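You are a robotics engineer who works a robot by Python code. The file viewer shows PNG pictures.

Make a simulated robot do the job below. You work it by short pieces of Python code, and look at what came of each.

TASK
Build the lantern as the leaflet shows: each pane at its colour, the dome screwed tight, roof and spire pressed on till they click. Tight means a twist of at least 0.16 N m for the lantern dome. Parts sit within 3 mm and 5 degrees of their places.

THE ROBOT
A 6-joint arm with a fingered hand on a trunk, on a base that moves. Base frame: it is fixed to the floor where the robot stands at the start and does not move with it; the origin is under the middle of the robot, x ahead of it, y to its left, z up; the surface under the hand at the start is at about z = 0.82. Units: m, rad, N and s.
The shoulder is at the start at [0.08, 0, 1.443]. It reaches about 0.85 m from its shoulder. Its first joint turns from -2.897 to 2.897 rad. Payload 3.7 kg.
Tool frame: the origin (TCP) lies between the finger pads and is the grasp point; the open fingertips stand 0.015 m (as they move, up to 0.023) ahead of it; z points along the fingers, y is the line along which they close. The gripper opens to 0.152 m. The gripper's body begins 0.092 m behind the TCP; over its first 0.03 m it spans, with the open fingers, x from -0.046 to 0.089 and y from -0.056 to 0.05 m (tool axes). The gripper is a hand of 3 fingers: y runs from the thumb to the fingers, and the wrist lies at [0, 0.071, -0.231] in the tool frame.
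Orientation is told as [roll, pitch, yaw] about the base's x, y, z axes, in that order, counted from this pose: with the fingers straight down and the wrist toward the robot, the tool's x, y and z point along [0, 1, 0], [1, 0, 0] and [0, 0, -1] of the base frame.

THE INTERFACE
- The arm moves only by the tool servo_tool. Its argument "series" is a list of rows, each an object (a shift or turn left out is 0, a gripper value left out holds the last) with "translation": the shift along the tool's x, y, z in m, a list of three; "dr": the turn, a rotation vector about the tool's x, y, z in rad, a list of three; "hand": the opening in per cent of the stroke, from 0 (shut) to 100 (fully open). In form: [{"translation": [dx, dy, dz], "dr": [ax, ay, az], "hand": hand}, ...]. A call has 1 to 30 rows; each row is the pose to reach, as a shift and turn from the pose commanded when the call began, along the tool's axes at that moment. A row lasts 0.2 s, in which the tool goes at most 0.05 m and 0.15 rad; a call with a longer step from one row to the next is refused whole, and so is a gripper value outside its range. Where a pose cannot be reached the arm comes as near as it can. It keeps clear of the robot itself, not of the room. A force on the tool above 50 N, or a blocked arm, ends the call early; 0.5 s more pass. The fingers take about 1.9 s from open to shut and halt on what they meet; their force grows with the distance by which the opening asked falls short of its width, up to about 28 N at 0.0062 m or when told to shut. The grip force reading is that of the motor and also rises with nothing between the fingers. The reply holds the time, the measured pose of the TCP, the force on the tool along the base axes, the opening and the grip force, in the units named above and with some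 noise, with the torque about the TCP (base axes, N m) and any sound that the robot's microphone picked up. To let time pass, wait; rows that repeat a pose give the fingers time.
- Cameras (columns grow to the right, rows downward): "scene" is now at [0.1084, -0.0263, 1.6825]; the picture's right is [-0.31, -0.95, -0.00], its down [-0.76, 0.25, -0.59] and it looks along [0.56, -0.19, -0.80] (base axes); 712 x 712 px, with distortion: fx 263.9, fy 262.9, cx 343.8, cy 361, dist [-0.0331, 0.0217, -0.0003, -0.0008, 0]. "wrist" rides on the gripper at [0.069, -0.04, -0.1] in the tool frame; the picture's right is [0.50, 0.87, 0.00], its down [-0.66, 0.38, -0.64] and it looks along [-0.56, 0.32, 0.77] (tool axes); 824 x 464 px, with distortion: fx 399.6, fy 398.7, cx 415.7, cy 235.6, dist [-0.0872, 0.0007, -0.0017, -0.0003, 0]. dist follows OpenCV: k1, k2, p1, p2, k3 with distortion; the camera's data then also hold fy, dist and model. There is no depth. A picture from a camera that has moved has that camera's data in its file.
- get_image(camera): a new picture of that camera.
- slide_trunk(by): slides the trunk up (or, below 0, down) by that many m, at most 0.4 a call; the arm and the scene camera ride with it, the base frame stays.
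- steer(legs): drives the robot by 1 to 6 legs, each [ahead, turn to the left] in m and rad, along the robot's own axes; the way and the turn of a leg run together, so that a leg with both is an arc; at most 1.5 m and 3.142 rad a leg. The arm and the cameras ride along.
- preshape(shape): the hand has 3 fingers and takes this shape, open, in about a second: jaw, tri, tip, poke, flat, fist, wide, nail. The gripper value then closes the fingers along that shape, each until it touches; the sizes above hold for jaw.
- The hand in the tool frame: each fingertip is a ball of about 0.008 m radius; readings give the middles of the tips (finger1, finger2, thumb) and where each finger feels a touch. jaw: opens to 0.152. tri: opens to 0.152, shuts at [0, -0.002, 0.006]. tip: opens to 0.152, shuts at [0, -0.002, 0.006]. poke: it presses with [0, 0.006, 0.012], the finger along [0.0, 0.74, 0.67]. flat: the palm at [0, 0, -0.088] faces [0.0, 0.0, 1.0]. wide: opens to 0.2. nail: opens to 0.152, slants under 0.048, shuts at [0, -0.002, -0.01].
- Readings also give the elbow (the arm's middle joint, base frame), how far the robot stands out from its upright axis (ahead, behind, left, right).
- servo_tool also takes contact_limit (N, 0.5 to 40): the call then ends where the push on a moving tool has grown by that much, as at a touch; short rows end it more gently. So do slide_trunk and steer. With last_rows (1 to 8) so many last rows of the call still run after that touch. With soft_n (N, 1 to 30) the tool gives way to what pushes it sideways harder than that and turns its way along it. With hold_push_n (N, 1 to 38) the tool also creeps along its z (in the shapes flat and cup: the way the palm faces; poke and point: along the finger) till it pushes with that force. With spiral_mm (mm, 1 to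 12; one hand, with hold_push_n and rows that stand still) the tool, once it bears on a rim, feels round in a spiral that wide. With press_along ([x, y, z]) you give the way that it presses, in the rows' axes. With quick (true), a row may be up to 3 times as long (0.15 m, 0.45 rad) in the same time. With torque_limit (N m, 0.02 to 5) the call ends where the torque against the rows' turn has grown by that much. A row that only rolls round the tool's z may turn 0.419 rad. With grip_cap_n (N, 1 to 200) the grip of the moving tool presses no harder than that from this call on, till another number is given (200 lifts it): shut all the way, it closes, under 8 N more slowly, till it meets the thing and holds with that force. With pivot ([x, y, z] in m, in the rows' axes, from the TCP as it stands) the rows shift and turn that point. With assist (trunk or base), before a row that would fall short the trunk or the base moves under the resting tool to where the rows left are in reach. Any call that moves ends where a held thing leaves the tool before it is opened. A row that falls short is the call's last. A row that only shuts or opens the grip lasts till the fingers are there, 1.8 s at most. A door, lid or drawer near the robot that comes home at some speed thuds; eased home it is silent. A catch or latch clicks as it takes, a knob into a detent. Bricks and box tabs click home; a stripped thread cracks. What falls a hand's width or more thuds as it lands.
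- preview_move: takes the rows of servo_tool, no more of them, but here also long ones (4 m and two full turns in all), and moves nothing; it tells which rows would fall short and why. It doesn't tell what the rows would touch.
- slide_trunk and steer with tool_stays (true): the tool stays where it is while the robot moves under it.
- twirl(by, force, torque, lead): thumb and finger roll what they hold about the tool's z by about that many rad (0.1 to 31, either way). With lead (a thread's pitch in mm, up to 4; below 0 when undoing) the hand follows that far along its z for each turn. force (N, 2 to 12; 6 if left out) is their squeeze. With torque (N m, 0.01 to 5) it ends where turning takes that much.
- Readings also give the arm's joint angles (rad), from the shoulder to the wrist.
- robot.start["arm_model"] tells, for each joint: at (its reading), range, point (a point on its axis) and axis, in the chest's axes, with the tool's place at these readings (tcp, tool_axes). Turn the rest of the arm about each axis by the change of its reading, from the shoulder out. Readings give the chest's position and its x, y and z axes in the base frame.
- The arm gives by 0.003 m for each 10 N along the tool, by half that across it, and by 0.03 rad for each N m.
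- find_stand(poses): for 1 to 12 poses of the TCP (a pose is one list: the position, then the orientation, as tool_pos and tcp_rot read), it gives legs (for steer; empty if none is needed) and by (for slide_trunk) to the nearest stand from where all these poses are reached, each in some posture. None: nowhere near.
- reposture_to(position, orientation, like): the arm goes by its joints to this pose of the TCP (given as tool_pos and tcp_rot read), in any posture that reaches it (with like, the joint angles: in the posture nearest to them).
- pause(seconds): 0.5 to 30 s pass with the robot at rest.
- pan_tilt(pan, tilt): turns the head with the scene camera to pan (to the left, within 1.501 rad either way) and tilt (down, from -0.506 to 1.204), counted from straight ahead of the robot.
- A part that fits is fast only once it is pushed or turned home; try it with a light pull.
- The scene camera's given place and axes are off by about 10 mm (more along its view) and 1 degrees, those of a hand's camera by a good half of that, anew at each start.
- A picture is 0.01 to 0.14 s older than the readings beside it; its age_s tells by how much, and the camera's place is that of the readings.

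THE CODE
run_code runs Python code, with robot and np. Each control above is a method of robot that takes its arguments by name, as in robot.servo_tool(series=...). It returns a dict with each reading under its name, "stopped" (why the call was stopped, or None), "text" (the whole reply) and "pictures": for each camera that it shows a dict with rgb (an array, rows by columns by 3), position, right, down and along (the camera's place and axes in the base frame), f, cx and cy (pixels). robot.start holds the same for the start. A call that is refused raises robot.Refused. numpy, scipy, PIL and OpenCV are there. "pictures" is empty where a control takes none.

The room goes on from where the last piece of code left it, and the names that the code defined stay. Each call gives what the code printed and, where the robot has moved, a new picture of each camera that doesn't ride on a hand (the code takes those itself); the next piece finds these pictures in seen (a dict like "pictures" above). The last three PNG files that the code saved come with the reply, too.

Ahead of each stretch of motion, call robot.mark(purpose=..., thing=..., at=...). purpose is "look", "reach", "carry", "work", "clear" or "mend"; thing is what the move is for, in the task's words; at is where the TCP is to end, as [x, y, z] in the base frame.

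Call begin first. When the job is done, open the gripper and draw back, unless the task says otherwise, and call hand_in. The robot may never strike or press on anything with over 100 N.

Request:
begin()

```text
The code runs in /workdir/runs/start0.
t: 0.0
tool_pos: [0.3844, -0.4599, 1.0947]
tcp_rot: [0.001, 0.0, 0.002]
ft_force: [1.0, 0.0, 0.1]
wrist_torque: [0.01, 0.0, 0.02]
gripper_width: 0.152
grip_force: 0.0
shape: jaw
fingertips: [[0.0735, 0.0419, 0.0061], [-0.0732, 0.0421, 0.0067], [-0.0003, -0.0837, 0.0059]]
joint angles: [0.883, 1.206, 0.0, 0.387, -0.581, -2.011, -1.025]
elbow: [0.2914, -0.2538, 1.3524]
trunk travel left (down, up): [-0.804, 0.036]
robot x, y, heading: [0.0019, -0.0006, 0.004]
stands out: [0.518, 0.268, 0.304, 0.544]
chest position: [0.0001, -0.0006, 1.4443]
chest axes: [[1.0, 0.0, 0.0], [0.0, 1.0, 0.0002], [0.0, -0.0002, 1.0]]
head pan, tilt: [-0.319, 0.934]
at 0 s; pictures: scene
```

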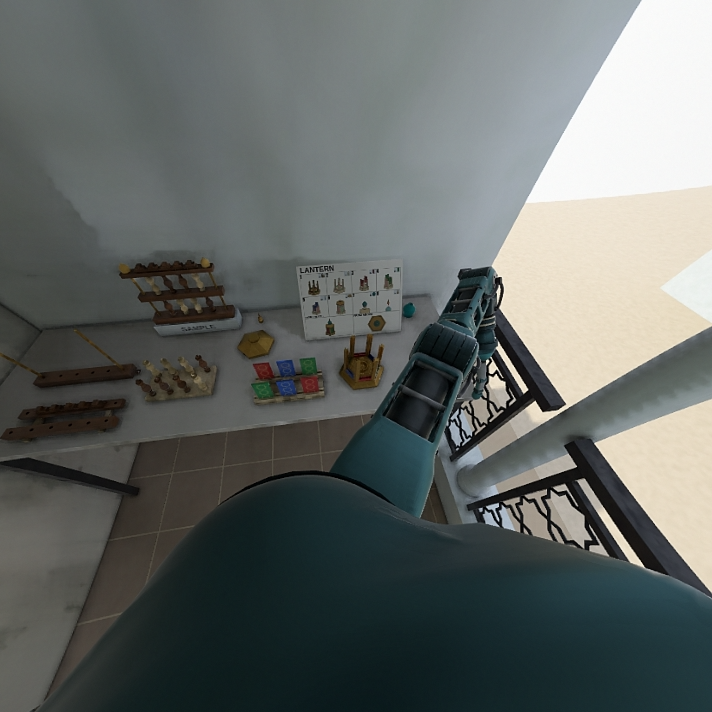

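```python
from PIL import Image
import cv2, json
print(robot.start.keys())
print(robot.start['arm_model'])
p=robot.start['pictures']['scene']
print({k:v for k,v in p.items() if k!='rgb'})
def crop(p,x0,y0,x1,y1,s,name):
    im=Image.fromarray(p['rgb'] if isinstance(p,dict) else p).crop((x0,y0,x1,y1)).resize((int((x1-x0)*s),int((y1-y0)*s)),Image.BICUBIC); im.save(name)
crop(p,220,240,440,420,5,'a.png')
w=robot.get_image(camera='wrist')
print(w.keys())
pw=w['pictures']['wrist']
print({k:v for k,v in pw.items() if k!='rgb'})
Image.fromarray(pw['rgb']).save('w.png')
```

```text
dict_keys(['stopped', 'text', 't', 'tool_pos', 'tcp_rot', 'ft_force', 'wrist_torque', 'gripper_width', 'grip_force', 'shape', 'fingertips', 'joint angles', 'elbow', 'trunk travel left (down, up)', 'robot x, y, heading', 'stands out', 'chest position', 'chest axes', 'head pan, tilt', 'pictures', 'arm_model'])
{'at': [0.88383, 1.20585, 0.0, 0.38799, -0.58119, -2.0101, -1.02364], 'range': [[-2.86234, 2.86234], [-1.15192, 2.16421], [0.0, 0.0], [0.03491, 2.56563], [-2.86234, 2.86234], [-2.00713, 0.95993], [-3.00197, 3.00197]], 'point': [[0.08, 0.0003, 0.0983], [0.08, 0.0002, 0.0001], [0.1406, -0.0737, -0.0365], [0.2901, -0.256, -0.0889], [0.3437, -0.3213, -0.122], [0.4565, -0.4589, -0.1179], [0.4115, -0.4589, -0.1715]], 'axis': [[0.0, -0.0002, -1.0], [-0.7732, -0.6342, 0.0001], [0.0, 0.0, 0.0], [-0.7732, -0.6342, 0.0001], [0.634, -0.773, 0.0233], [-0.6543, -0.5201, 0.549], [-0.6427, -0.0001, -0.7661]], 'slides': [False, False, False, False, False, False, False], 'tcp': [0.3858, -0.4589, -0.3485], 'tool_axes': [[0.0, 1.0, -0.0002], [1.0, 0.0, 0.0001], [0.0001, -0.0002, -1.0]]}
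{'position': array([ 0.1084, -0.0263,  1.6825]), 'right': array([-3.146e-01, -9.492e-01, -2.000e-04]), 'down': array([-0.7634,  0.2531, -0.5942]), 'along': array([ 0.5641, -0.1868, -0.8043]), 'f': 263.9, 'cx': 343.8, 'cy': 361.0, 'fy': 262.9, 'dist': array([-0.0331,  0.0217, -0.0003, -0.0008,  0.    ]), 'model': 'radial', 'age_s': 0.029}
dict_keys(['stopped', 'text', 'taken', 'pictures'])
{'position': array([ 0.345 , -0.3902,  1.1933]), 'right': array([ 8.657e-01,  5.005e-01, -2.000e-04]), 'down': array([ 0.383 , -0.6624,  0.6438]), 'along': array([ 0.322 , -0.5574, -0.7652]), 'f': 399.6, 'cx': 415.7, 'cy': 235.6, 'fy': 398.7, 'dist': array([-0.0872,  0.0007, -0.0017, -0.0003,  0.    ]), 'model': 'radial', 'age_s': 0.039}
at 0 s; pictures: a.png, w.png
```

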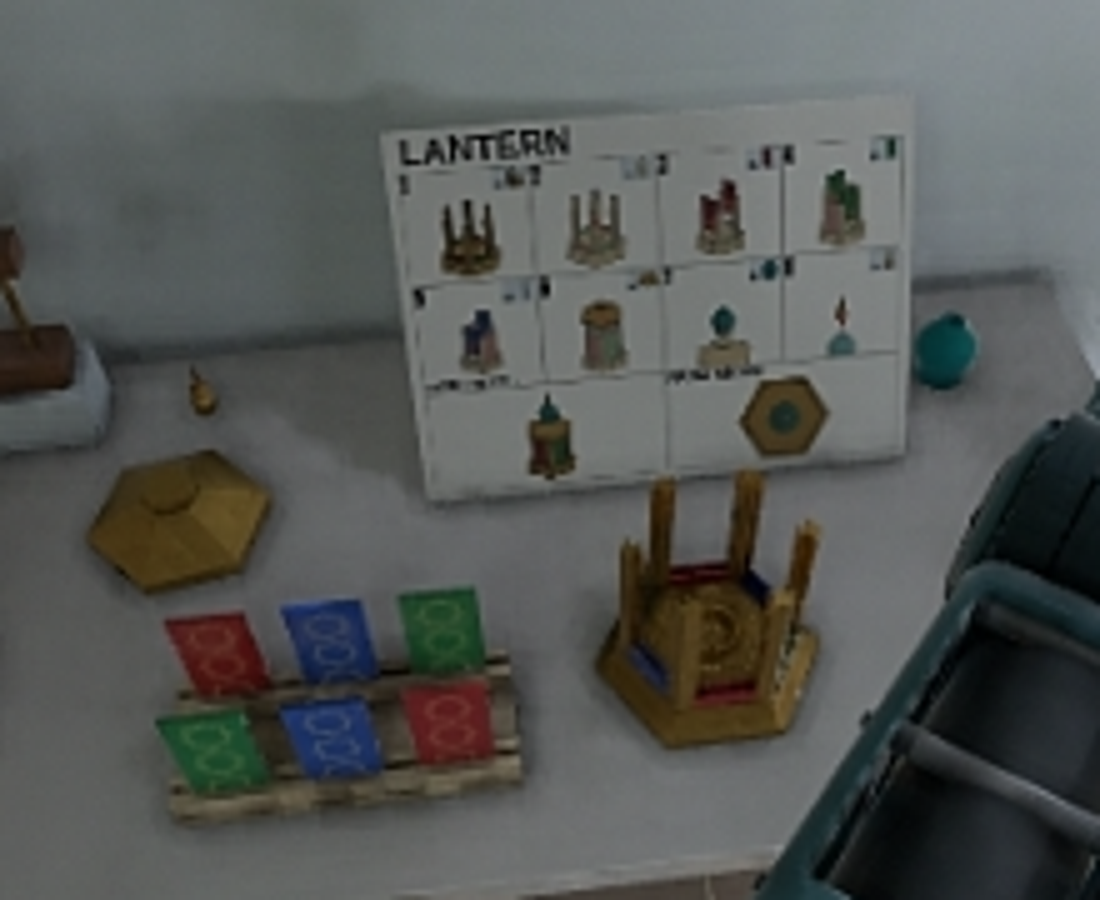

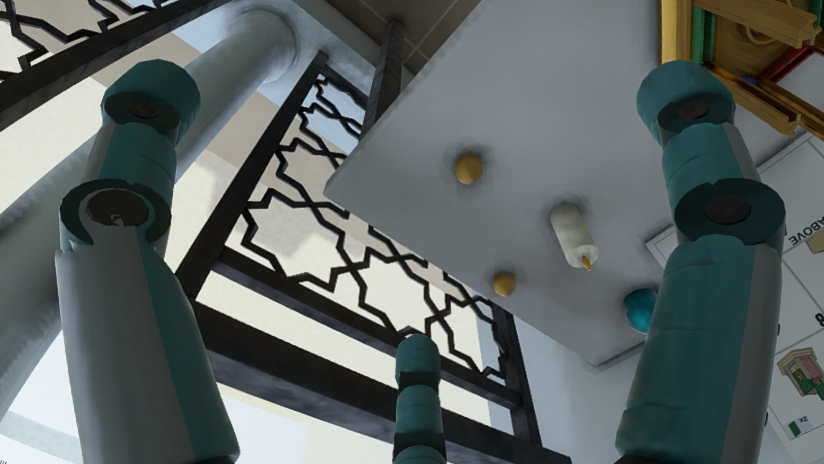

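```python
from scipy.spatial.transform import Rotation as Rot
def K(p): return np.array([[p['f'],0,p['cx']],[0,p['fy'],p['cy']],[0,0,1.]])
def Rc(p): return np.array([p['right'],p['down'],p['along']]).T
def ray(p,u,v):
    x=cv2.undistortPointsIter(np.array([[[u,v]]],float),K(p),np.array(p['dist'],float),None,None,(3,100,1e-9))[0,0]
    d=Rc(p)@np.array([x[0],x[1],1.]); return d/np.linalg.norm(d)
def onz(p,u,v,z):
    d=ray(p,u,v); o=np.array(p['position']); return o+d*(z-o[2])/d[2]
def proj(p,P):
    P=np.atleast_2d(P); q=(P-np.array(p['position']))@Rc(p)
    return cv2.projectPoints(q,np.zeros(3),np.zeros(3),K(p),np.array(p['dist'],float))[0][:,0]
def tri(obs):
    A=np.zeros((3,3));b=np.zeros(3)
    for p,u,v in obs:
        d=ray(p,u,v);M=np.eye(3)-np.outer(d,d);A+=M;b+=M@np.array(p['position'])
    X=np.linalg.solve(A,b)
    return X,[np.round(proj(p,X)[0]-[u,v],1) for p,u,v in obs]
np.set_printoptions(precision=4,suppress=True)
ps0=p; pw0=pw
def c5(x,y): return (220+x/5,240+y/5)
for n,(x,y) in dict(leafBL=(428,503),leafBR=(905,458),base=(710,665),roof=(180,525),spire=(203,405),dome=(945,365),rackFL=(172,820),rackFR=(522,785),rackBR=(510,665),edge1=(350,897),edge2=(775,850),wall=(1050,275)).items():
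    print(n,onz(p,*c5(x,y),0.82))
for n,(u,v) in dict(ball=(468,168),ball2=(503,284),candle=(566,212),dome=(640,305),corner=(328,192),corner2=(597,366),leaf=(645,243)).items():
    print(n,onz(pw,u,v,0.82))
print(tri([(p,*c5(905,458)),(pw,645,243)]))
print(tri([(p,*c5(945,352)),(pw,645,310)]))
crop(pw,520,0,824,464,3,'a.png')
crop(p,0,220,260,460,4,'b.png')
```

```text
leafBL [ 0.8694 -0.1048  0.82  ]
leafBR [ 0.788  -0.5189  0.82  ]
base [ 0.6349 -0.276   0.82  ]
roof [0.9121 0.1022 0.82  ]
spire [1.0513 0.064  0.82  ]
dome [ 0.8846 -0.6073  0.82  ]
rackFL [0.6303 0.1434 0.82  ]
rackFR [ 0.5784 -0.1064  0.82  ]
rackBR [ 0.6844 -0.1267  0.82  ]
edge1 [0.5305 0.0322 0.82  ]
edge2 [ 0.4705 -0.2638  0.82  ]
wall [ 0.9696 -0.7677  0.82  ]
ball [ 0.5032 -0.5519  0.82  ]
ball2 [ 0.649  -0.6775  0.82  ]
candle [ 0.6372 -0.5421  0.82  ]
dome [ 0.8591 -0.6125  0.82  ]
corner [ 0.3848 -0.656   0.82  ]
corner2 [ 0.9288 -0.763   0.82  ]
leaf [ 0.7628 -0.5261  0.82  ]
(array([ 0.8322, -0.5501,  0.7607]), [array([-0.3,  0.5]), array([0.1, 1.7])])
(array([ 0.9415, -0.6451,  0.7748]), [array([-0.2,  0.2]), array([-0.2,  0.5])])
at 0 s; pictures: a.png, b.png
```

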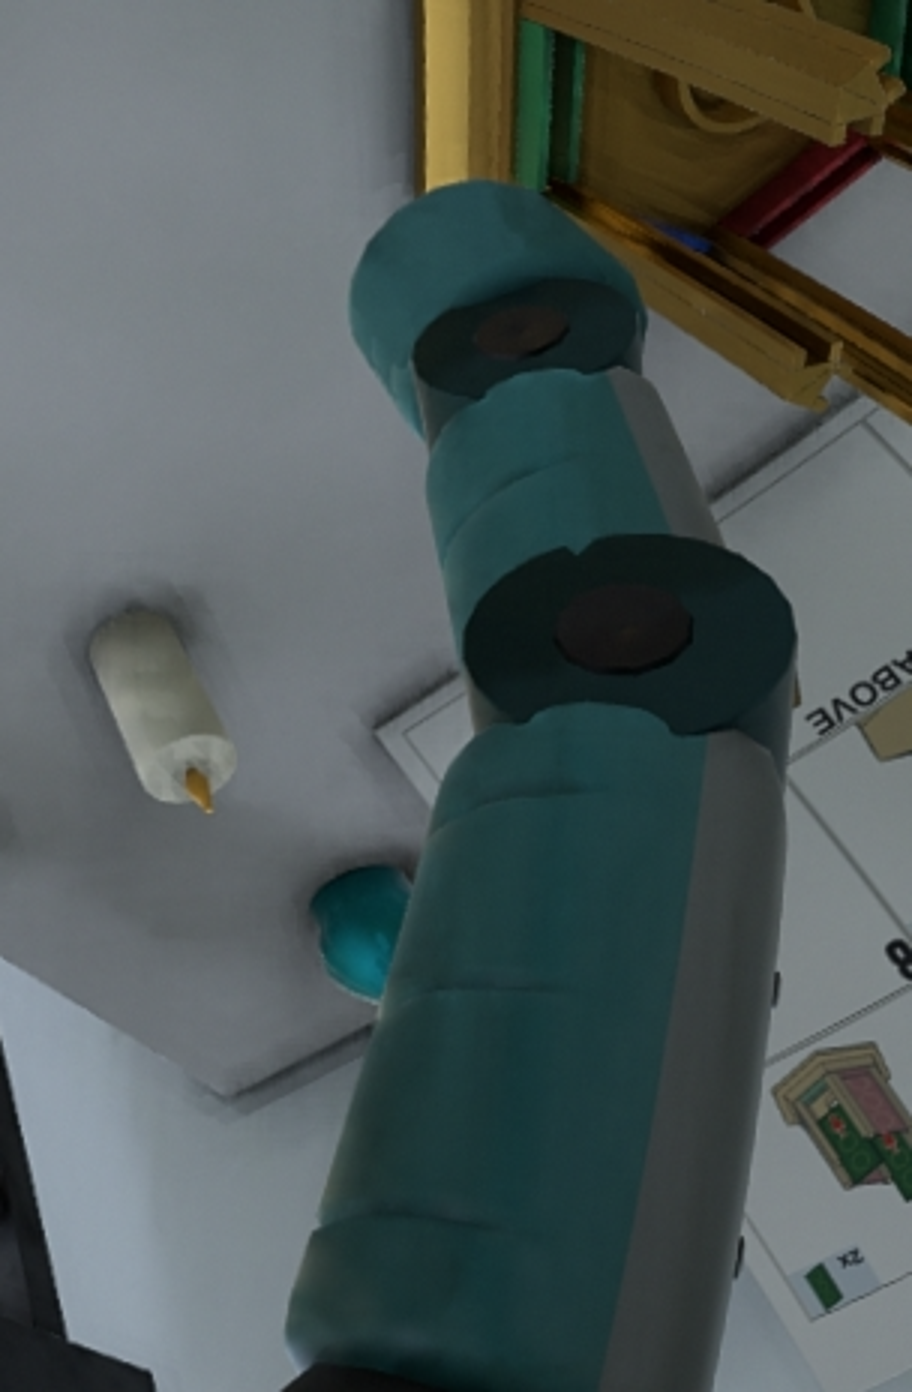

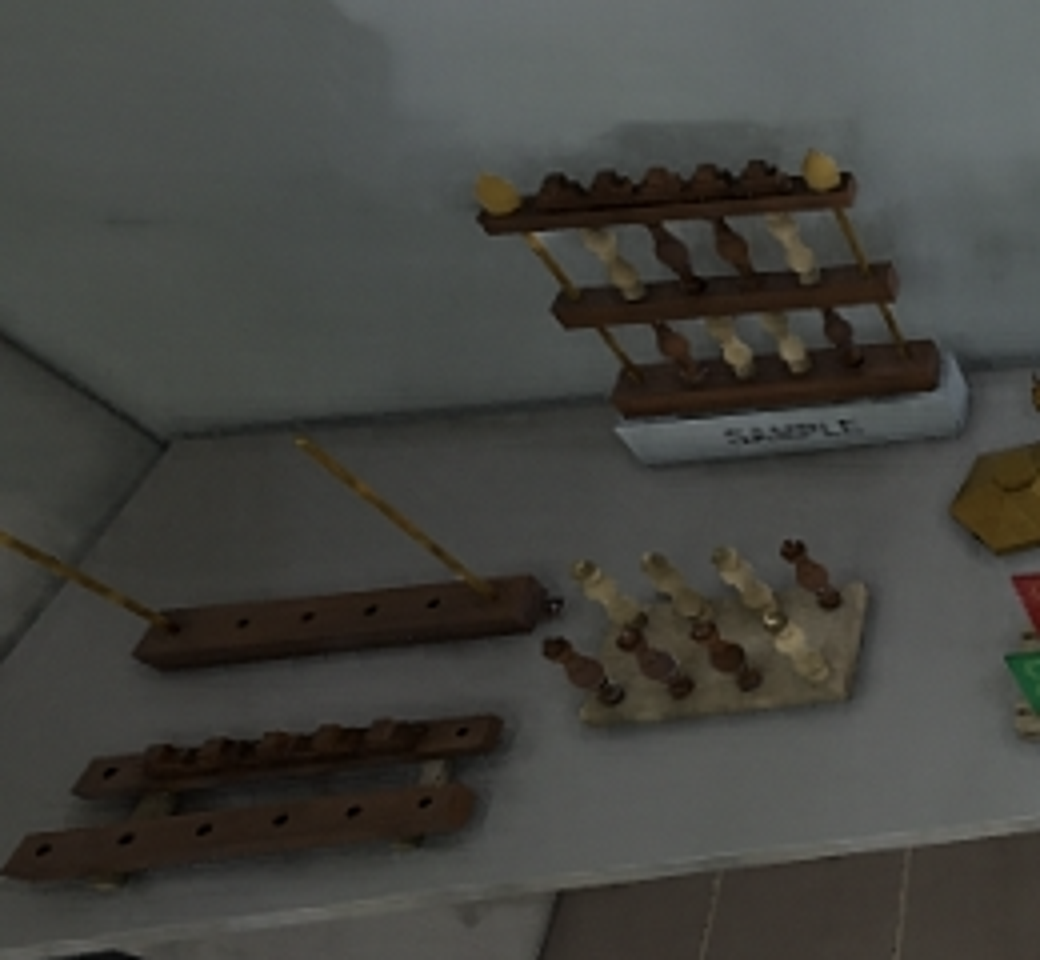

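```python
from scipy.optimize import least_squares
AM=robot.start['arm_model']
R0=np.array([[0,1,0],[1,0,0],[0,0,-1.]]).T
def Rof(rpy): return Rot.from_euler('xyz',rpy).as_matrix()@R0
def rpyof(R): return Rot.from_matrix(R@R0.T).as_euler('xyz')
IDX=[0,1,3,4,5,6]
AX=np.array(AM['axis']);PT=np.array(AM['point']);AT=np.array(AM['at']);RG=np.array(AM['range'])
def rod(a,t):
    a=a/np.linalg.norm(a);Kx=np.array([[0,-a[2],a[1]],[a[2],0,-a[0]],[-a[1],a[0],0]])
    return np.eye(3)+np.sin(t)*Kx+(1-np.cos(t))*Kx@Kx
def fk(q,pts=False):
    R=np.eye(3);t=np.zeros(3);P=[];A=[]
    for i in IDX:
        P.append(R@PT[i]+t);A.append(R@AX[i])
        Ri=rod(AX[i],q[i]-AT[i]); ti=PT[i]-Ri@PT[i]
        t=R@ti+t;R=R@Ri
    pos=R@np.array(AM['tcp'])+t; Rt=R@np.array(AM['tool_axes']).T
    return (pos,Rt,np.array(P),np.array(A)) if pts else (pos,Rt)
def ik(pos,R,q0,it=60):
    q=np.array(q0,float).copy()
    for k in range(it):
        p_,R_,P,A=fk(q,True)
        e=np.r_[pos-p_,Rot.from_matrix(R@R_.T).as_rotvec()*0.3]
        if np.linalg.norm(e)<1e-5:break
        J=np.vstack([np.cross(A,p_-P).T,A.T*0.3])
        dq=J.T@np.linalg.solve(J@J.T+1e-4*np.eye(6),e)
        m=np.abs(dq).max()
        if m>0.4:dq*=0.4/m
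        q[IDX]+=dq; q=np.clip(q,RG[:,0],RG[:,1])
    return q,np.linalg.norm(e)
def Rz(a): return rod(np.array([0,0,1.]),a)
def ikw(pos,R,stand,q0):
    x,y,h,z=stand
    return ik(Rz(-h)@(np.array(pos)-[x,y,z]),Rz(-h)@R,q0)
def marg(q): return np.min(np.minimum(q-RG[:,0],RG[:,1]-q)[IDX])
rng=np.random.default_rng(0)
def allik(pos,R,stand,n=14):
    out=[]
    for k in range(n):
        q0=rng.uniform(RG[:,0],RG[:,1]); q0[0]=rng.uniform(-1,1)
        q,e=ikw(pos,R,stand,q0)
        if e<1e-3 and not any(np.abs(q-o).max()<0.05 for o in out): out.append(q)
    return out
for dz in (0.1,0.25):
  for r in (0.4,0.5,0.6):
    print('shoulder above wrist',dz,'r',r)
    for yaw in range(-180,180,30):
        s=allik([r,0,-0.231-dz],Rof([0,0,np.radians(yaw)]),(0,0,0,0))
        print('  ',yaw,[np.round(q[IDX],2).tolist() for q in s])
```

```text
shoulder above wrist 0.1 r 0.4
   -180 []
   -150 []
   -120 []
   -90 []
   -60 []
   -30 []
   0 []
   30 []
   60 []
   90 []
   120 []
   150 []
shoulder above wrist 0.1 r 0.5
   -180 []
   -150 [[0.1, 0.45, 2.07, 0.41, -1.89, 2.77]]
   -120 []
   -90 []
   -60 []
   -30 []
   0 []
   30 []
   60 []
   90 []
   120 []
   150 [[-0.1, 0.45, 2.07, -0.41, -1.89, -2.78]]
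shoulder above wrist 0.1 r 0.6
   -180 []
   -150 [[0.08, 0.67, 1.62, 0.37, -1.67, 2.7]]
   -120 [[0.13, 0.74, 1.46, 0.66, -1.83, 2.27]]
   -90 []
   -60 []
   -30 []
   0 []
   30 []
   60 []
   90 []
   120 [[-0.13, 0.74, 1.46, -0.66, -1.83, -2.27]]
   150 [[-0.08, 0.67, 1.62, -0.37, -1.67, -2.7]]
shoulder above wrist 0.25 r 0.4
   -180 []
   -150 [[0.14, -0.06, 2.12, 0.41, -1.48, 2.57]]
   -120 [[0.21, 0.02, 2.03, 0.67, -1.75, 2.11]]
   -90 []
   -60 []
   -30 []
   0 []
   30 []
   60 []
   90 []
   120 [[-0.21, 0.02, 2.03, -0.67, -1.75, -2.11]]
   150 [[-0.14, -0.06, 2.12, -0.41, -1.48, -2.57]]
shoulder above wrist 0.25 r 0.5
   -180 []
   -150 [[0.1, 0.22, 1.78, 0.39, -1.41, 2.57]]
   -120 [[0.16, 0.3, 1.66, 0.65, -1.65, 2.09]]
   -90 [[0.17, 0.4, 1.49, 0.74, -1.92, 1.66]]
   -60 []
   -30 []
   0 []
   30 []
   60 []
   90 [[-0.17, 0.4, 1.49, -0.74, -1.92, -1.66]]
   120 [[-0.16, 0.3, 1.66, -0.65, -1.64, -2.09]]
   150 [[-0.1, 0.22, 1.78, -0.39, -1.41, -2.57]]
shoulder above wrist 0.25 r 0.6
   -180 []
   -150 [[0.08, 0.51, 1.31, 0.39, -1.24, 2.52]]
   -120 [[0.13, 0.61, 1.13, 0.64, -1.45, 1.98]]
   -90 [[0.14, 0.77, 0.82, 0.7, -1.67, 1.48]]
   -60 []
   -30 []
   0 []
   30 []
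   60 []
   90 [[-0.13, 0.77, 0.82, -0.69, -1.67, -1.48]]
   120 [[-0.13, 0.61, 1.13, -0.64, -1.45, -1.98]]
   150 [[-0.08, 0.51, 1.31, -0.39, -1.24, -2.52]]
at 0 s; pictures: none, as the robot has not moved
```

```python
import time
t0=time.time()
def feas(pos,R,stand=(0,0,0,0)):
    # two seeds (either sign of forearm roll)
    best=None
    for s in (1,-1):
        q,e=ikw(pos,R,stand,[0,0.4,0,1.4,0.6*s,-1.6,1.8*s])
        if e<1e-3 and (best is None or marg(q)>marg(best)): best=q
    return best
for dz in (0.2,0.25,0.3,0.35,0.4):
  for r in (0.35,0.4,0.45,0.5,0.55,0.6,0.65):
    row=''
    for yaw in range(0,181,10):
        q=feas([r,0,-0.231-dz],Rof([0,0,np.radians(yaw)]))
        row+= ' .' if q is None else '%2d'%min(9,int(marg(q)*20))
    print(dz,r,row)
print(time.time()-t0)
```

```text
0.2 0.35  . . . . . . . . . . . . 1 3 3 3 2 0 .
0.2 0.4  . . . . . . . . . . . 0 2 3 5 6 3 0 .
0.2 0.45  . . . . . . . . . . . 1 3 4 6 7 3 0 .
0.2 0.5  . . . . . . . . . . 1 2 4 6 7 7 3 0 .
0.2 0.55  . . . . . . . . . 1 2 4 6 7 9 7 4 0 .
0.2 0.6  . . . . . 0 0 1 2 3 5 6 8 9 9 8 4 0 .
0.2 0.65  . . . . . . . . . 4 9 9 9 9 9 9 5 1 .
0.25 0.35  . . . . . . . . . . 0 2 4 6 6 6 5 1 .
0.25 0.4  . . . . . . . . . . 1 3 5 7 8 8 5 1 .
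0.25 0.45  . . . . . . . . . 0 2 4 6 7 9 8 4 1 .
0.25 0.5  . . . . . . . . . 1 3 5 7 8 9 8 4 1 .
0.25 0.55  . . . . . . . 0 2 3 5 7 8 9 9 8 5 1 .
0.25 0.6  . . . . . . . 5 5 6 8 9 9 9 9 9 5 1 .
0.25 0.65  . . . . . . . . . . . 7 9 9 9 9 6 1 .
0.3 0.35  . . . . . . . . . 0 3 5 7 9 9 9 6 2 .
0.3 0.4  . . . . . . . . . 1 3 5 8 9 9 9 6 1 .
0.3 0.45  . . . . . . . . 1 2 4 6 8 9 9 9 5 1 .
0.3 0.5  . . . . . . . 1 2 4 6 8 9 9 9 9 5 1 .
0.3 0.55  . . . . 3 2 3 3 5 6 8 9 9 9 9 9 6 1 .
0.3 0.6  . . . . . . . . . 7 9 9 9 9 9 9 6 2 .
0.3 0.65  . . . . . . . . . . . . . 4 9 9 8 2 .
0.35 0.35  . . . . . . . 0 1 3 5 8 9 9 9 9 8 2 .
0.35 0.4  . . . . . . . 0 2 4 6 8 9 9 9 9 7 2 .
0.35 0.45  . . . . . . 0 2 4 5 7 9 9 9 9 9 7 2 .
0.35 0.5  1 1 1 1 1 2 3 4 5 7 9 9 9 9 9 9 7 2 .
0.35 0.55  . . . . . . . . 9 9 9 9 9 9 9 9 7 2 .
0.35 0.6  . . . . . . . . . . . . 9 9 9 9 8 3 .
0.35 0.65  . . . . . . . . . . . . . . . . . . .
0.4 0.35  . . . . . 0 1 3 4 6 8 9 9 9 9 9 9 3 .
0.4 0.4  . . . . 0 1 2 4 5 7 9 9 9 9 9 9 9 3 .
0.4 0.45  2 2 2 2 3 3 4 6 7 9 9 9 9 9 9 9 8 3 .
0.4 0.5  . . . . . . . 9 9 9 9 9 9 9 9 9 8 3 .
0.4 0.55  . . . . . . . . . . . 8 9 9 9 9 9 3 .
0.4 0.6  . . . . . . . . . . . . . . . . 6 5 .
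0.4 0.65  . . . . . . . . . . . . . . . . . . .
47.842641830444336
at 0 s; pictures: none, as the robot has not moved
```

```python
# zero-configuration model
_p,_R,P0,A0=fk(np.zeros(7),True)
print(P0,A0,_p,_R)
WT=np.array(AM['tool_axes'])@(PT[5]-np.array(AM['tcp'])); print(WT)
```

```text
[[ 0.08    0.0003  0.0983]
 [ 0.0801  0.0002  0.0001]
 [ 0.1151  0.0001 -0.3412]
 [ 0.0801  0.0002 -0.4249]
 [ 0.08    0.0001 -0.6028]
 [ 0.08    0.0001 -0.6728]] [[ 0.     -0.0002 -1.    ]
 [-0.     -1.      0.0002]
 [-0.     -1.      0.0002]
 [ 0.0001 -0.0002 -1.    ]
 [ 0.     -1.      0.0002]
 [ 0.0002 -0.0002 -1.    ]] [ 0.1741  0.0001 -0.8249] [[-0.0001  0.7659  0.6429]
 [ 1.      0.0002 -0.0001]
 [-0.0002  0.6429 -0.7659]]
[-0.      0.0707 -0.2306]
at 0 s; pictures: none, as the robot has not moved
```

```python
RT0=_R.copy()
E0=np.array([0.035,-0.3413]); F0=np.array([-0.035,-0.2616]); L1=np.linalg.norm(E0);L2=np.linalg.norm(F0)
def Ry(a): return np.array([[np.cos(a),0,np.sin(a)],[0,1,0],[-np.sin(a),0,np.cos(a)]])
def Rz(a): return np.array([[np.cos(a),-np.sin(a),0],[np.sin(a),np.cos(a),0],[0,0,1]])
def Rx(a): return np.array([[1,0,0],[0,np.cos(a),-np.sin(a)],[0,np.sin(a),np.cos(a)]])
def wrap(a): return (a+np.pi)%(2*np.pi)-np.pi
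def aik(pos,R,stand=(0,0,0,0)):
    x,y,h,z=stand
    p_=Rz(-h)@(np.array(pos,float)-[x,y,z]); R=Rz(-h)@R
    W=p_+R@WT-[0.08,0,0]
    az=np.arctan2(W[1],W[0]); r=np.hypot(W[0],W[1]); d=np.hypot(r,W[2])
    c=(d*d-L1*L1-L2*L2)/(2*L1*L2)
    if abs(c)>1: return []
    g=np.arccos(c)
    a1=np.arctan2(E0[0],-E0[1]);a2=np.arctan2(F0[0],-F0[1])
    q4=g+a1-a2
    b=np.arctan2(L2*np.sin(g),L1+L2*np.cos(g))
    q2=np.arctan2(r,-W[2])-b-a1
    Rw=(Rz(az)@Ry(-(q2+q4))).T@R@RT0.T   # = Rz(-q5)Ry(-q6)Rz(-q7)
    out=[]
    for s in (1,-1):
        be=s*np.arccos(np.clip(Rw[2,2],-1,1))
        al=np.arctan2(s*Rw[1,2],s*Rw[0,2]); ga=np.arctan2(s*Rw[2,1],-s*Rw[2,0])
        out.append(np.array([-az,q2,0,q4,-al,-be,-ga]))
    return out
def best(pos,R,stand=(0,0,0,0)):
    s=aik(pos,R,stand)
    if not s: return None,-1
    m=[marg(q) for q in s]; i=int(np.argmax(m)); return s[i],m[i]
print(aik(AM['tcp'],np.array(AM['tool_axes']).T))
def Rt(yaw,ty=0,tx=0): return Rof([0,0,np.radians(yaw)])@Ry(np.radians(ty))@Rx(np.radians(tx))
for ty in (0,15,30):
 print('tilt',ty,'  yaw -180..180 by 10')
 for dz in (0.15,0.25,0.33):
  for r in (0.45,0.5,0.55,0.6,0.65,0.7):
    row=''
    for yaw in range(-180,181,10):
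        q,m=best([r,0,-0.231-dz],Rt(yaw,ty))
        row+= ' .' if m<0 else '%2d'%min(9,int(m*20))
    print('%.2f %.2f'%(dz,r),row)
```

```text
[array([ 0.8837,  1.2042,  0.    ,  0.3924, -0.582 , -2.0124, -1.025 ]), array([0.8837, 1.2042, 0.    , 0.3924, 2.5596, 2.0124, 2.1166])]
tilt 0   yaw -180..180 by 10
0.15 0.45  . 0 2 3 2 1 0 . . . . . . . . . . . . . . . . . . . . . . . 0 1 2 3 2 0 .
0.15 0.50  . 0 3 5 4 3 1 0 . . . . . . . . . . . . . . . . . . . . . 0 1 3 4 5 3 0 .
0.15 0.55  . 0 3 6 6 5 3 2 0 . . . . . . . . . . . . . . . . . . . 0 2 3 5 6 6 3 0 .
0.15 0.60  . 0 3 7 8 7 5 4 2 1 . . . . . . . . . . . . . . . . . 1 2 4 5 7 8 7 3 0 .
0.15 0.65  . 0 4 8 9 9 8 7 6 5 5 . . . . . . . . . . . . . . . 5 5 6 7 8 9 9 8 4 0 .
0.15 0.70  . 1 5 9 9 9 5 . . . . . . . . . . . . . . . . . . . . . . . 5 9 9 9 5 1 .
0.25 0.45  . 1 4 8 9 7 6 4 2 0 . . . . . . . . . . . . . . . . . 0 2 4 6 7 9 8 4 1 .
0.25 0.50  . 1 4 8 9 9 7 5 3 1 . . . . . . . . . . . . . . . . . 1 3 5 7 8 9 8 4 1 .
0.25 0.55  . 1 5 8 9 9 8 7 5 3 2 0 . . . . . . . . . . . . . 0 2 3 5 7 8 9 9 8 5 1 .
0.25 0.60  . 1 5 9 9 9 9 9 8 6 5 5 . . . . . . . . . . . . . 5 5 6 8 9 9 9 9 9 5 1 .
0.25 0.65  . 1 6 9 9 9 9 7 . . . . . . . . . . . . . . . . . . . . . 7 9 9 9 9 6 1 .
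0.25 0.70  . 3 . . . . . . . . . . . . . . . . . . . . . . . . . . . . . . . . . 3 .
0.33 0.45  . 2 6 9 9 9 9 8 6 4 2 1 . . . . . . . . . . . . . 1 2 4 6 8 9 9 9 9 6 2 .
0.33 0.50  . 2 6 9 9 9 9 9 8 6 4 3 1 0 . . . . . . . . . 0 1 3 4 6 8 9 9 9 9 9 6 2 .
0.33 0.55  . 2 7 9 9 9 9 9 9 8 7 6 4 . . . . . . . . . . . 4 6 7 8 9 9 9 9 9 9 7 2 .
0.33 0.60  . 2 7 9 9 9 9 9 . . . . . . . . . . . . . . . . . . . . . 9 9 9 9 9 7 2 .
0.33 0.65  . 3 8 . . . . . . . . . . . . . . . . . . . . . . . . . . . . . . . 8 3 .
0.33 0.70  . . . . . . . . . . . . . . . . . . . . . . . . . . . . . . . . . . . . .
tilt 15   yaw -180..180 by 10
0.15 0.45  . 1 4 5 5 4 3 1 0 . . . . . . . . . . . . . . . . . . . . . . 0 1 2 1 . .
0.15 0.50  . 1 4 7 6 5 4 2 1 . . . . . . . . . . . . . . . . . . . . . 0 2 3 4 1 . .
0.15 0.55  . 1 4 7 8 7 5 4 2 0 . . . . . . . . . . . . . . . . . . . 1 2 4 5 5 2 . .
0.15 0.60  . 1 4 8 9 9 7 6 4 2 1 . . . . . . . . . . . . . . . . 3 3 4 5 6 7 6 3 . .
0.15 0.65  . 1 4 8 9 9 9 8 6 5 3 2 0 0 . . . . . . . . . . . . . . . . . 9 9 8 4 0 .
0.15 0.70  . 0 4 9 9 9 9 9 9 8 7 . . . . . . . . . . . . . . . . . . . . . . . 7 2 .
0.25 0.45  . . 3 8 9 9 9 8 5 3 1 . . . . . . . . . . . . . . . . . 0 1 3 5 7 8 5 1 .
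0.25 0.50  . 0 4 8 9 9 9 8 6 4 2 0 . . . . . . . . . . . . . . . 0 2 3 5 6 8 8 5 1 .
0.25 0.55  . 0 4 8 9 9 9 9 7 5 3 1 . . . . . . . . . . . . . . 3 4 5 6 7 8 9 9 5 2 .
0.25 0.60  . 0 4 9 9 9 9 9 9 7 5 4 2 1 1 . . . . . . . . . . . . . . . 9 9 9 9 6 2 .
0.25 0.65  . . 4 9 9 9 9 9 9 9 9 8 . . . . . . . . . . . . . . . . . . . . . 8 8 4 .
0.25 0.70  . . 4 9 9 9 9 9 . . . . . . . . . . . . . . . . . . . . . . . . . . . . .
0.33 0.45  0 . 3 9 9 9 9 9 9 7 5 3 1 . . . . . . . . . . . . 0 1 3 4 6 7 9 9 9 8 4 0
0.33 0.50  0 . 3 9 9 9 9 9 9 8 6 4 2 1 . . . . . 1 . . . . . 5 5 6 7 8 9 9 9 9 8 4 0
0.33 0.55  0 . 4 9 9 9 9 9 9 9 8 6 4 3 3 . . . . . . . . . . . . . . . 9 9 9 9 9 5 0
0.33 0.60  2 . 4 9 9 9 9 9 9 9 9 9 . . . . . . . . . . . . . . . . . . . . . 9 9 6 2
0.33 0.65  5 . 4 9 9 9 9 9 6 . . . . . . . . . . . . . . . . . . . . . . . . . . . 5
0.33 0.70  . . . . . . . . . . . . . . . . . . . . . . . . . . . . . . . . . . . . .
tilt 30   yaw -180..180 by 10
0.15 0.45  . 1 4 5 4 3 3 3 4 2 . . . . . . . . . . . . . . . . . . . . . . 1 2 0 . .
0.15 0.50  . 1 5 8 7 6 6 7 5 3 0 . . . . . . . . . . . . . . . . . . . 0 1 3 3 0 . .
0.15 0.55  . 1 5 8 9 9 9 8 6 4 2 . . . . . . . . . . . . . . . . . 2 2 2 4 5 4 1 . .
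0.15 0.60  . 1 5 8 9 9 9 9 7 5 3 1 . . . . . . . . . . . . . . . . . . . 7 8 7 3 0 .
0.15 0.65  . 0 4 8 9 9 9 9 9 7 5 3 1 0 . . . . . . . . . . . . . . . . . . . . 6 1 .
0.15 0.70  0 . 4 8 9 9 9 9 9 9 7 6 5 . . . . . . . . . . . . . . . . . . . . . . . 0
0.25 0.45  . . 1 6 9 9 9 9 9 7 4 1 . . . . . . . . . . . . . . . . . 0 2 4 5 7 5 2 .
0.25 0.50  . . 2 7 9 9 9 9 9 8 5 2 0 . . . . . . . . . . . . . . . 3 3 4 6 7 8 5 2 .
0.25 0.55  . . 2 7 9 9 9 9 9 9 6 4 1 . . . . . . . . . . . . . . . . . . 9 9 9 6 3 .
0.25 0.60  0 . 2 7 9 9 9 9 9 9 8 5 3 2 1 . . . . . . . . . . . . . . . . . . 8 8 4 0
0.25 0.65  2 0 2 7 9 9 9 9 9 9 9 8 6 . . . . . . . . . . . . . . . . . . . . . . 7 2
0.25 0.70  . . 2 7 9 9 9 9 9 9 9 . . . . . . . . . . . . . . . . . . . . . . . . . .
0.33 0.45  3 0 1 4 9 9 9 9 9 9 8 5 2 0 . . . . . . . . . . . . . . 5 6 7 8 9 9 9 6 3
0.33 0.50  3 0 1 5 9 9 9 9 9 9 9 6 4 2 0 . . 1 . . . . . . . . . . . . . 9 9 9 9 7 3
0.33 0.55  4 1 3 6 9 9 9 9 9 9 9 8 6 4 3 . . . . . . . . . . . . . . . . . . 7 9 8 4
0.33 0.60  6 3 3 6 9 9 9 9 9 9 9 9 8 . . . . . . . . . . . . . . . . . . . . . . 5 6
0.33 0.65  . . 5 5 9 9 9 9 9 9 9 . . . . . . . . . . . . . . . . . . . . . . . . . .
0.33 0.70  . . . . . 6 7 . . . . . . . . . . . . . . . . . . . . . . . . . . . . . .
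at 0 s; pictures: none, as the robot has not moved
```

```python
H0=-0.2
def S(P): return Rz(-H0)@np.array(P,float)
def Wd(s): return Rz(H0)@np.array(s,float)
crop(ps0,400,300,712,620,3.5,'a.png')
for n,(u,v) in dict(colbase=(466,480),colL=(457,478),rail1=(452,457),rail2=(472,510),curb=(440,470),curb2=(450,520),legL=(137,492),wallL=(135,447),wallL2=(60,660)).items():
    print(n,S(onz(ps0,u,v,0.0)))
for n,(u,v) in dict(leg=(397,22),col=(270,45),rail=(322,58)).items():
    print(n,S(onz(pw0,u,v,0.0)))
print('railtop',S(onz(ps0,552,403,1.0)),S(onz(ps0,578,445,1.0)))
print(robot.find_stand(poses=[[1.05,0.064,0.85,0,0,2.5]])['text'])
print(robot.find_stand(poses=[[0.87,-0.61,0.85,0,0,2.0]])['text'])
```

```text
colbase [ 0.3744 -0.7734  0.    ]
colL [ 0.3921 -0.7238  0.    ]
rail1 [ 0.5161 -0.7383  0.    ]
rail2 [ 0.2177 -0.7454  0.    ]
curb [ 0.4498 -0.6371  0.    ]
curb2 [ 0.1862 -0.6047  0.    ]
legL [0.5415 1.16   0.    ]
wallL [0.8197 1.2648 0.    ]
wallL2 [-0.0754  1.2229  0.    ]
leg [ 0.5355 -0.5268  0.    ]
col [ 0.2994 -0.809   0.    ]
rail [ 0.4342 -0.743   0.    ]
railtop [ 0.3877 -0.6483  1.    ] [ 0.2642 -0.6434  1.    ]
legs: [[0.525, 0.0]]
by: -0.1
legs: [[0.0, -0.675], [0.4802, 0.0], [0.0, 0.675]]
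by: -0.2
at 0 s; pictures: scene, a.png
```

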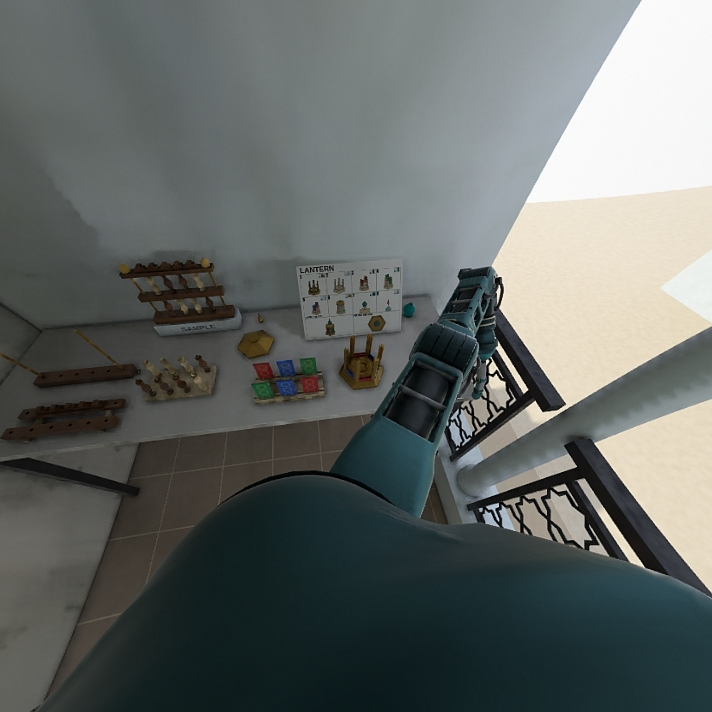

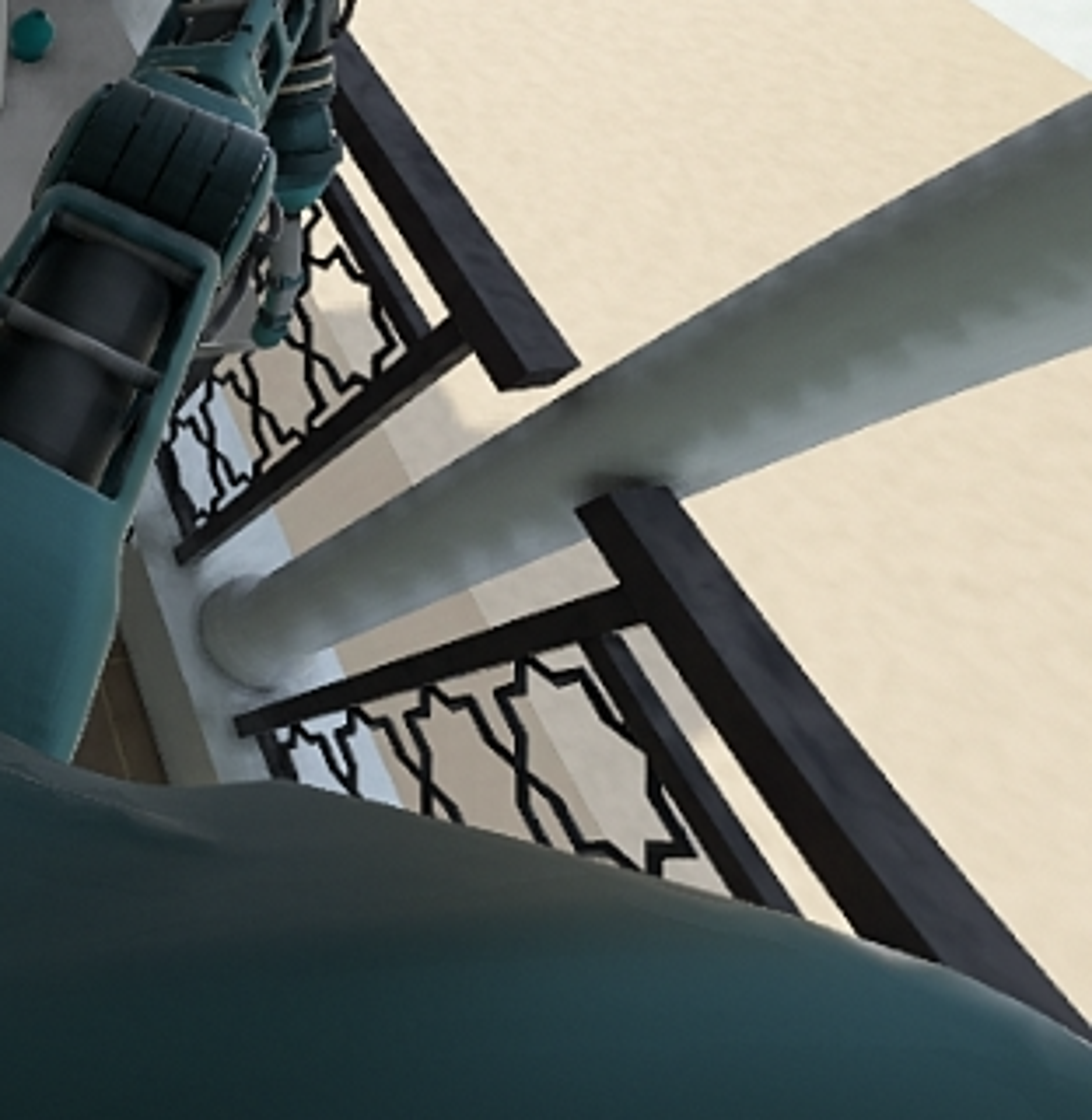

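```python
def height(p,b,t,z0):
    B=onz(p,*b,z0); d=ray(p,*t); o=np.array(p['position'])
    s=np.dot(B[:2]-o[:2],d[:2])/np.dot(d[:2],d[:2]); return S(B),(o+s*d)[2]
print('post',height(ps0,c5(660,583),c5(663,484),0.84))
print('post',height(ps0,c5(685,703),c5(692,605),0.84))
print('pane',height(ps0,c5(455,763),c5(445,682),0.84))
print('pane',height(ps0,c5(232,695),c5(205,617),0.84))
print('candle',height(pw0,(566,212),(583,256),0.82))
def Rs(yaw,ty=0,tx=0): return Rz(H0)@Rt(yaw,ty,tx)
def standS(su,sv,hs,z):
    h=np.radians(hs)+H0; sh=Wd([su,sv,0]); return (sh[0]-0.08*np.cos(h),sh[1]-0.08*np.sin(h),h,z)
def posfam(Ps,R,st):
    s=aik(Wd(Ps),R,st)
    for q in s:
        if q[5]<0 and q[4]<0.3 : 
            q=q.copy()
            if q[6]>0: q[6]-=2*np.pi
            return marg(q)
    return -1
res=[]
for su in np.arange(0.14,0.3,0.02):
  for sv in np.arange(-0.34,-0.1,0.02):
    for z in (1.4,1.44,1.47):
      for ty in (0,10):
        st=standS(su,sv,0,z)
        P=[(0.61,0.055,0.9),(0.68,0.215,0.9),(0.68,0.215,1.0),(0.61,0.055,1.02),(0.635,-0.144,1.03),(0.72,-0.144,1.03),(0.635,-0.144,0.92),(0.72,-0.144,0.92)]
        m=min(posfam(p_,Rs(180,ty),st) for p_ in P)
        res.append((m,su,sv,z,ty))
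res.sort(reverse=True)
for r in res[:15]:print(np.round(r,3))
print([np.round(r,3) for r in res if r[4]==0][:8])
```

```text
post (array([ 0.7474, -0.114 ,  0.84  ]), np.float64(0.9595203324088498))
post (array([ 0.6321, -0.1169,  0.84  ]), np.float64(0.9645690403860925))
pane (array([0.6009, 0.0574, 0.84  ]), np.float64(0.946988989539595))
pane (array([0.6801, 0.2225, 0.84  ]), np.float64(0.9381228773139862))
candle (array([ 0.7322, -0.4047,  0.82  ]), np.float64(0.8941617320075814))
[-0.033  0.28  -0.2    1.4    0.   ]
[-0.035  0.26  -0.2    1.4    0.   ]
[-0.063  0.28  -0.18   1.44   0.   ]
[-0.071  0.28  -0.18   1.4    0.   ]
[-0.072  0.26  -0.18   1.4    0.   ]
[-0.073  0.24  -0.18   1.4    0.   ]
[-0.102  0.28  -0.16   1.47   0.   ]
[-0.105  0.28  -0.16   1.44   0.   ]
[-0.106  0.26  -0.16   1.44   0.   ]
[-0.109  0.28  -0.16   1.4    0.   ]
[-0.11  0.26 -0.16  1.4   0.  ]
[-0.11  0.24 -0.16  1.4   0.  ]
[-0.11  0.22 -0.16  1.4   0.  ]
[-0.15  0.2  -0.14  1.4   0.  ]
[-0.15  0.22 -0.14  1.4   0.  ]
[array([-0.033,  0.28 , -0.2  ,  1.4  ,  0.   ]), array([-0.035,  0.26 , -0.2  ,  1.4  ,  0.   ]), array([-0.063,  0.28 , -0.18 ,  1.44 ,  0.   ]), array([-0.071,  0.28 , -0.18 ,  1.4  ,  0.   ]), array([-0.072,  0.26 , -0.18 ,  1.4  ,  0.   ]), array([-0.073,  0.24 , -0.18 ,  1.4  ,  0.   ]), array([-0.102,  0.28 , -0.16 ,  1.47 ,  0.   ]), array([-0.105,  0.28 , -0.16 ,  1.44 ,  0.   ])]
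at 0 s; pictures: none, as the robot has not moved
```

```python
P=[(0.61,0.055,0.93),(0.68,0.215,0.93),(0.68,0.215,1.0),(0.61,0.055,1.05),(0.635,-0.144,1.05),(0.74,-0.144,1.05),(0.635,-0.144,0.945),(0.74,-0.144,0.945)]
for su,sv,z in((0.2,-0.26,1.44),(0.24,-0.28,1.44),(0.2,-0.28,1.38)):
  st=standS(su,sv,0,z);print(su,sv,z)
  for p_ in P:
    s=aik(Wd(p_),Rs(180,0),st); print(p_,[np.round(q[IDX],2) for q in s if q[5]<0])
```

```text
0.2 -0.26 1.44
(0.61, 0.055, 0.93) [array([-0.75,  0.52,  1.19, -0.49, -1.2 , -2.33])]
(0.68, 0.215, 0.93) []
(0.68, 0.215, 1.0) []
(0.61, 0.055, 1.05) [array([-0.75,  0.59,  1.51, -0.45, -1.56, -2.52])]
(0.635, -0.144, 1.05) [array([-0.31,  0.39,  1.89, -0.2 , -1.6 , -2.91])]
(0.74, -0.144, 1.05) [array([-0.24,  0.65,  1.4 , -0.16, -1.37, -2.92])]
(0.635, -0.144, 0.945) [array([-0.31,  0.27,  1.65, -0.21, -1.25, -2.84])]
(0.74, -0.144, 0.945) [array([-0.24,  0.59,  1.11, -0.18, -1.02, -2.86])]
0.24 -0.28 1.44
(0.61, 0.055, 0.93) [array([-0.84,  0.47,  1.27, -0.53, -1.27, -2.26])]
(0.68, 0.215, 0.93) []
(0.68, 0.215, 1.0) []
(0.61, 0.055, 1.05) [array([-0.84,  0.56,  1.58, -0.5 , -1.62, -2.46])]
(0.635, -0.144, 1.05) [array([-0.4 ,  0.31,  2.02, -0.25, -1.67, -2.86])]
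(0.74, -0.144, 1.05) [array([-0.31,  0.56,  1.58, -0.2 , -1.47, -2.88])]
(0.635, -0.144, 0.945) [array([-0.4 ,  0.18,  1.77, -0.26, -1.3 , -2.76])]
(0.74, -0.144, 0.945) [array([-0.31,  0.48,  1.32, -0.22, -1.13, -2.81])]
0.2 -0.28 1.38
(0.61, 0.055, 0.93) [array([-0.78,  0.58,  1.3 , -0.48, -1.37, -2.39])]
(0.68, 0.215, 0.93) []
(0.68, 0.215, 1.0) []
(0.61, 0.055, 1.05) [array([-0.78,  0.72,  1.53, -0.47, -1.69, -2.55])]
(0.635, -0.144, 1.05) [array([-0.36,  0.51,  1.95, -0.23, -1.79, -2.91])]
(0.74, -0.144, 1.05) [array([-0.28,  0.75,  1.46, -0.18, -1.53, -2.92])]
(0.635, -0.144, 0.945) [array([-0.36,  0.34,  1.77, -0.23, -1.45, -2.84])]
(0.74, -0.144, 0.945) [array([-0.28,  0.63,  1.27, -0.19, -1.22, -2.86])]
at 0 s; pictures: none, as the robot has not moved
```

```python
def avg(cam,n=6):
    L=[robot.get_image(camera=cam)['pictures'][cam] for i in range(n)]
    o=dict(L[0]); o['rgb']=np.mean([l['rgb'].astype(float) for l in L],0).round().astype(np.uint8)
    for k in ('position','right','down','along'): o[k]=np.mean([l[k] for l in L],0)
    return o
ps1=avg('scene',8)
def zoom(p,x0,y0,x1,y1,s,name,gain=1.0,pts=None,lines=None,grid=10):
    a=p['rgb'] if isinstance(p,dict) else p
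    M=np.array([[s,0,(-x0+0.0)*s],[0,s,(-y0+0.0)*s]],float)   # zoomed X = (u-x0)*s
    im=cv2.warpAffine(a,M,(int((x1-x0)*s),int((y1-y0)*s)),flags=cv2.INTER_CUBIC)
    im=np.ascontiguousarray(np.clip(im.astype(float)*gain,0,255).astype(np.uint8))
    if grid:
        for u in range(int(np.ceil(x0/grid))*grid,int(x1),grid):
            X=int((u-x0)*s);cv2.line(im,(X,0),(X,6),(255,255,0),1);cv2.putText(im,str(u),(X-10,18),0,0.35,(255,255,0),1)
        for v in range(int(np.ceil(y0/grid))*grid,int(y1),grid):
            Y=int((v-y0)*s);cv2.line(im,(0,Y),(6,Y),(255,255,0),1);cv2.putText(im,str(v),(8,Y+4),0,0.35,(255,255,0),1)
    if lines is not None:
        for a_,b_ in lines:
            cv2.line(im,tuple(np.round((np.array(a_)-[x0,y0])*s*16).astype(int)),tuple(np.round((np.array(b_)-[x0,y0])*s*16).astype(int)),(255,0,255),1,cv2.LINE_AA,4)
    if pts is not None:
        for u,v in pts: cv2.circle(im,(int(round((u-x0)*s)),int(round((v-y0)*s))),3,(0,255,255),1)
    Image.fromarray(im).save(name)
zoom(ps1,325,325,400,400,12,'a.png',1.6)
zoom(ps1,230,305,335,412,9,'b.png',1.6)
zoom(ps1,290,255,425,345,8,'c.png',1.6)
```

```text
at 0 s; pictures: a.png, b.png, c.png
```

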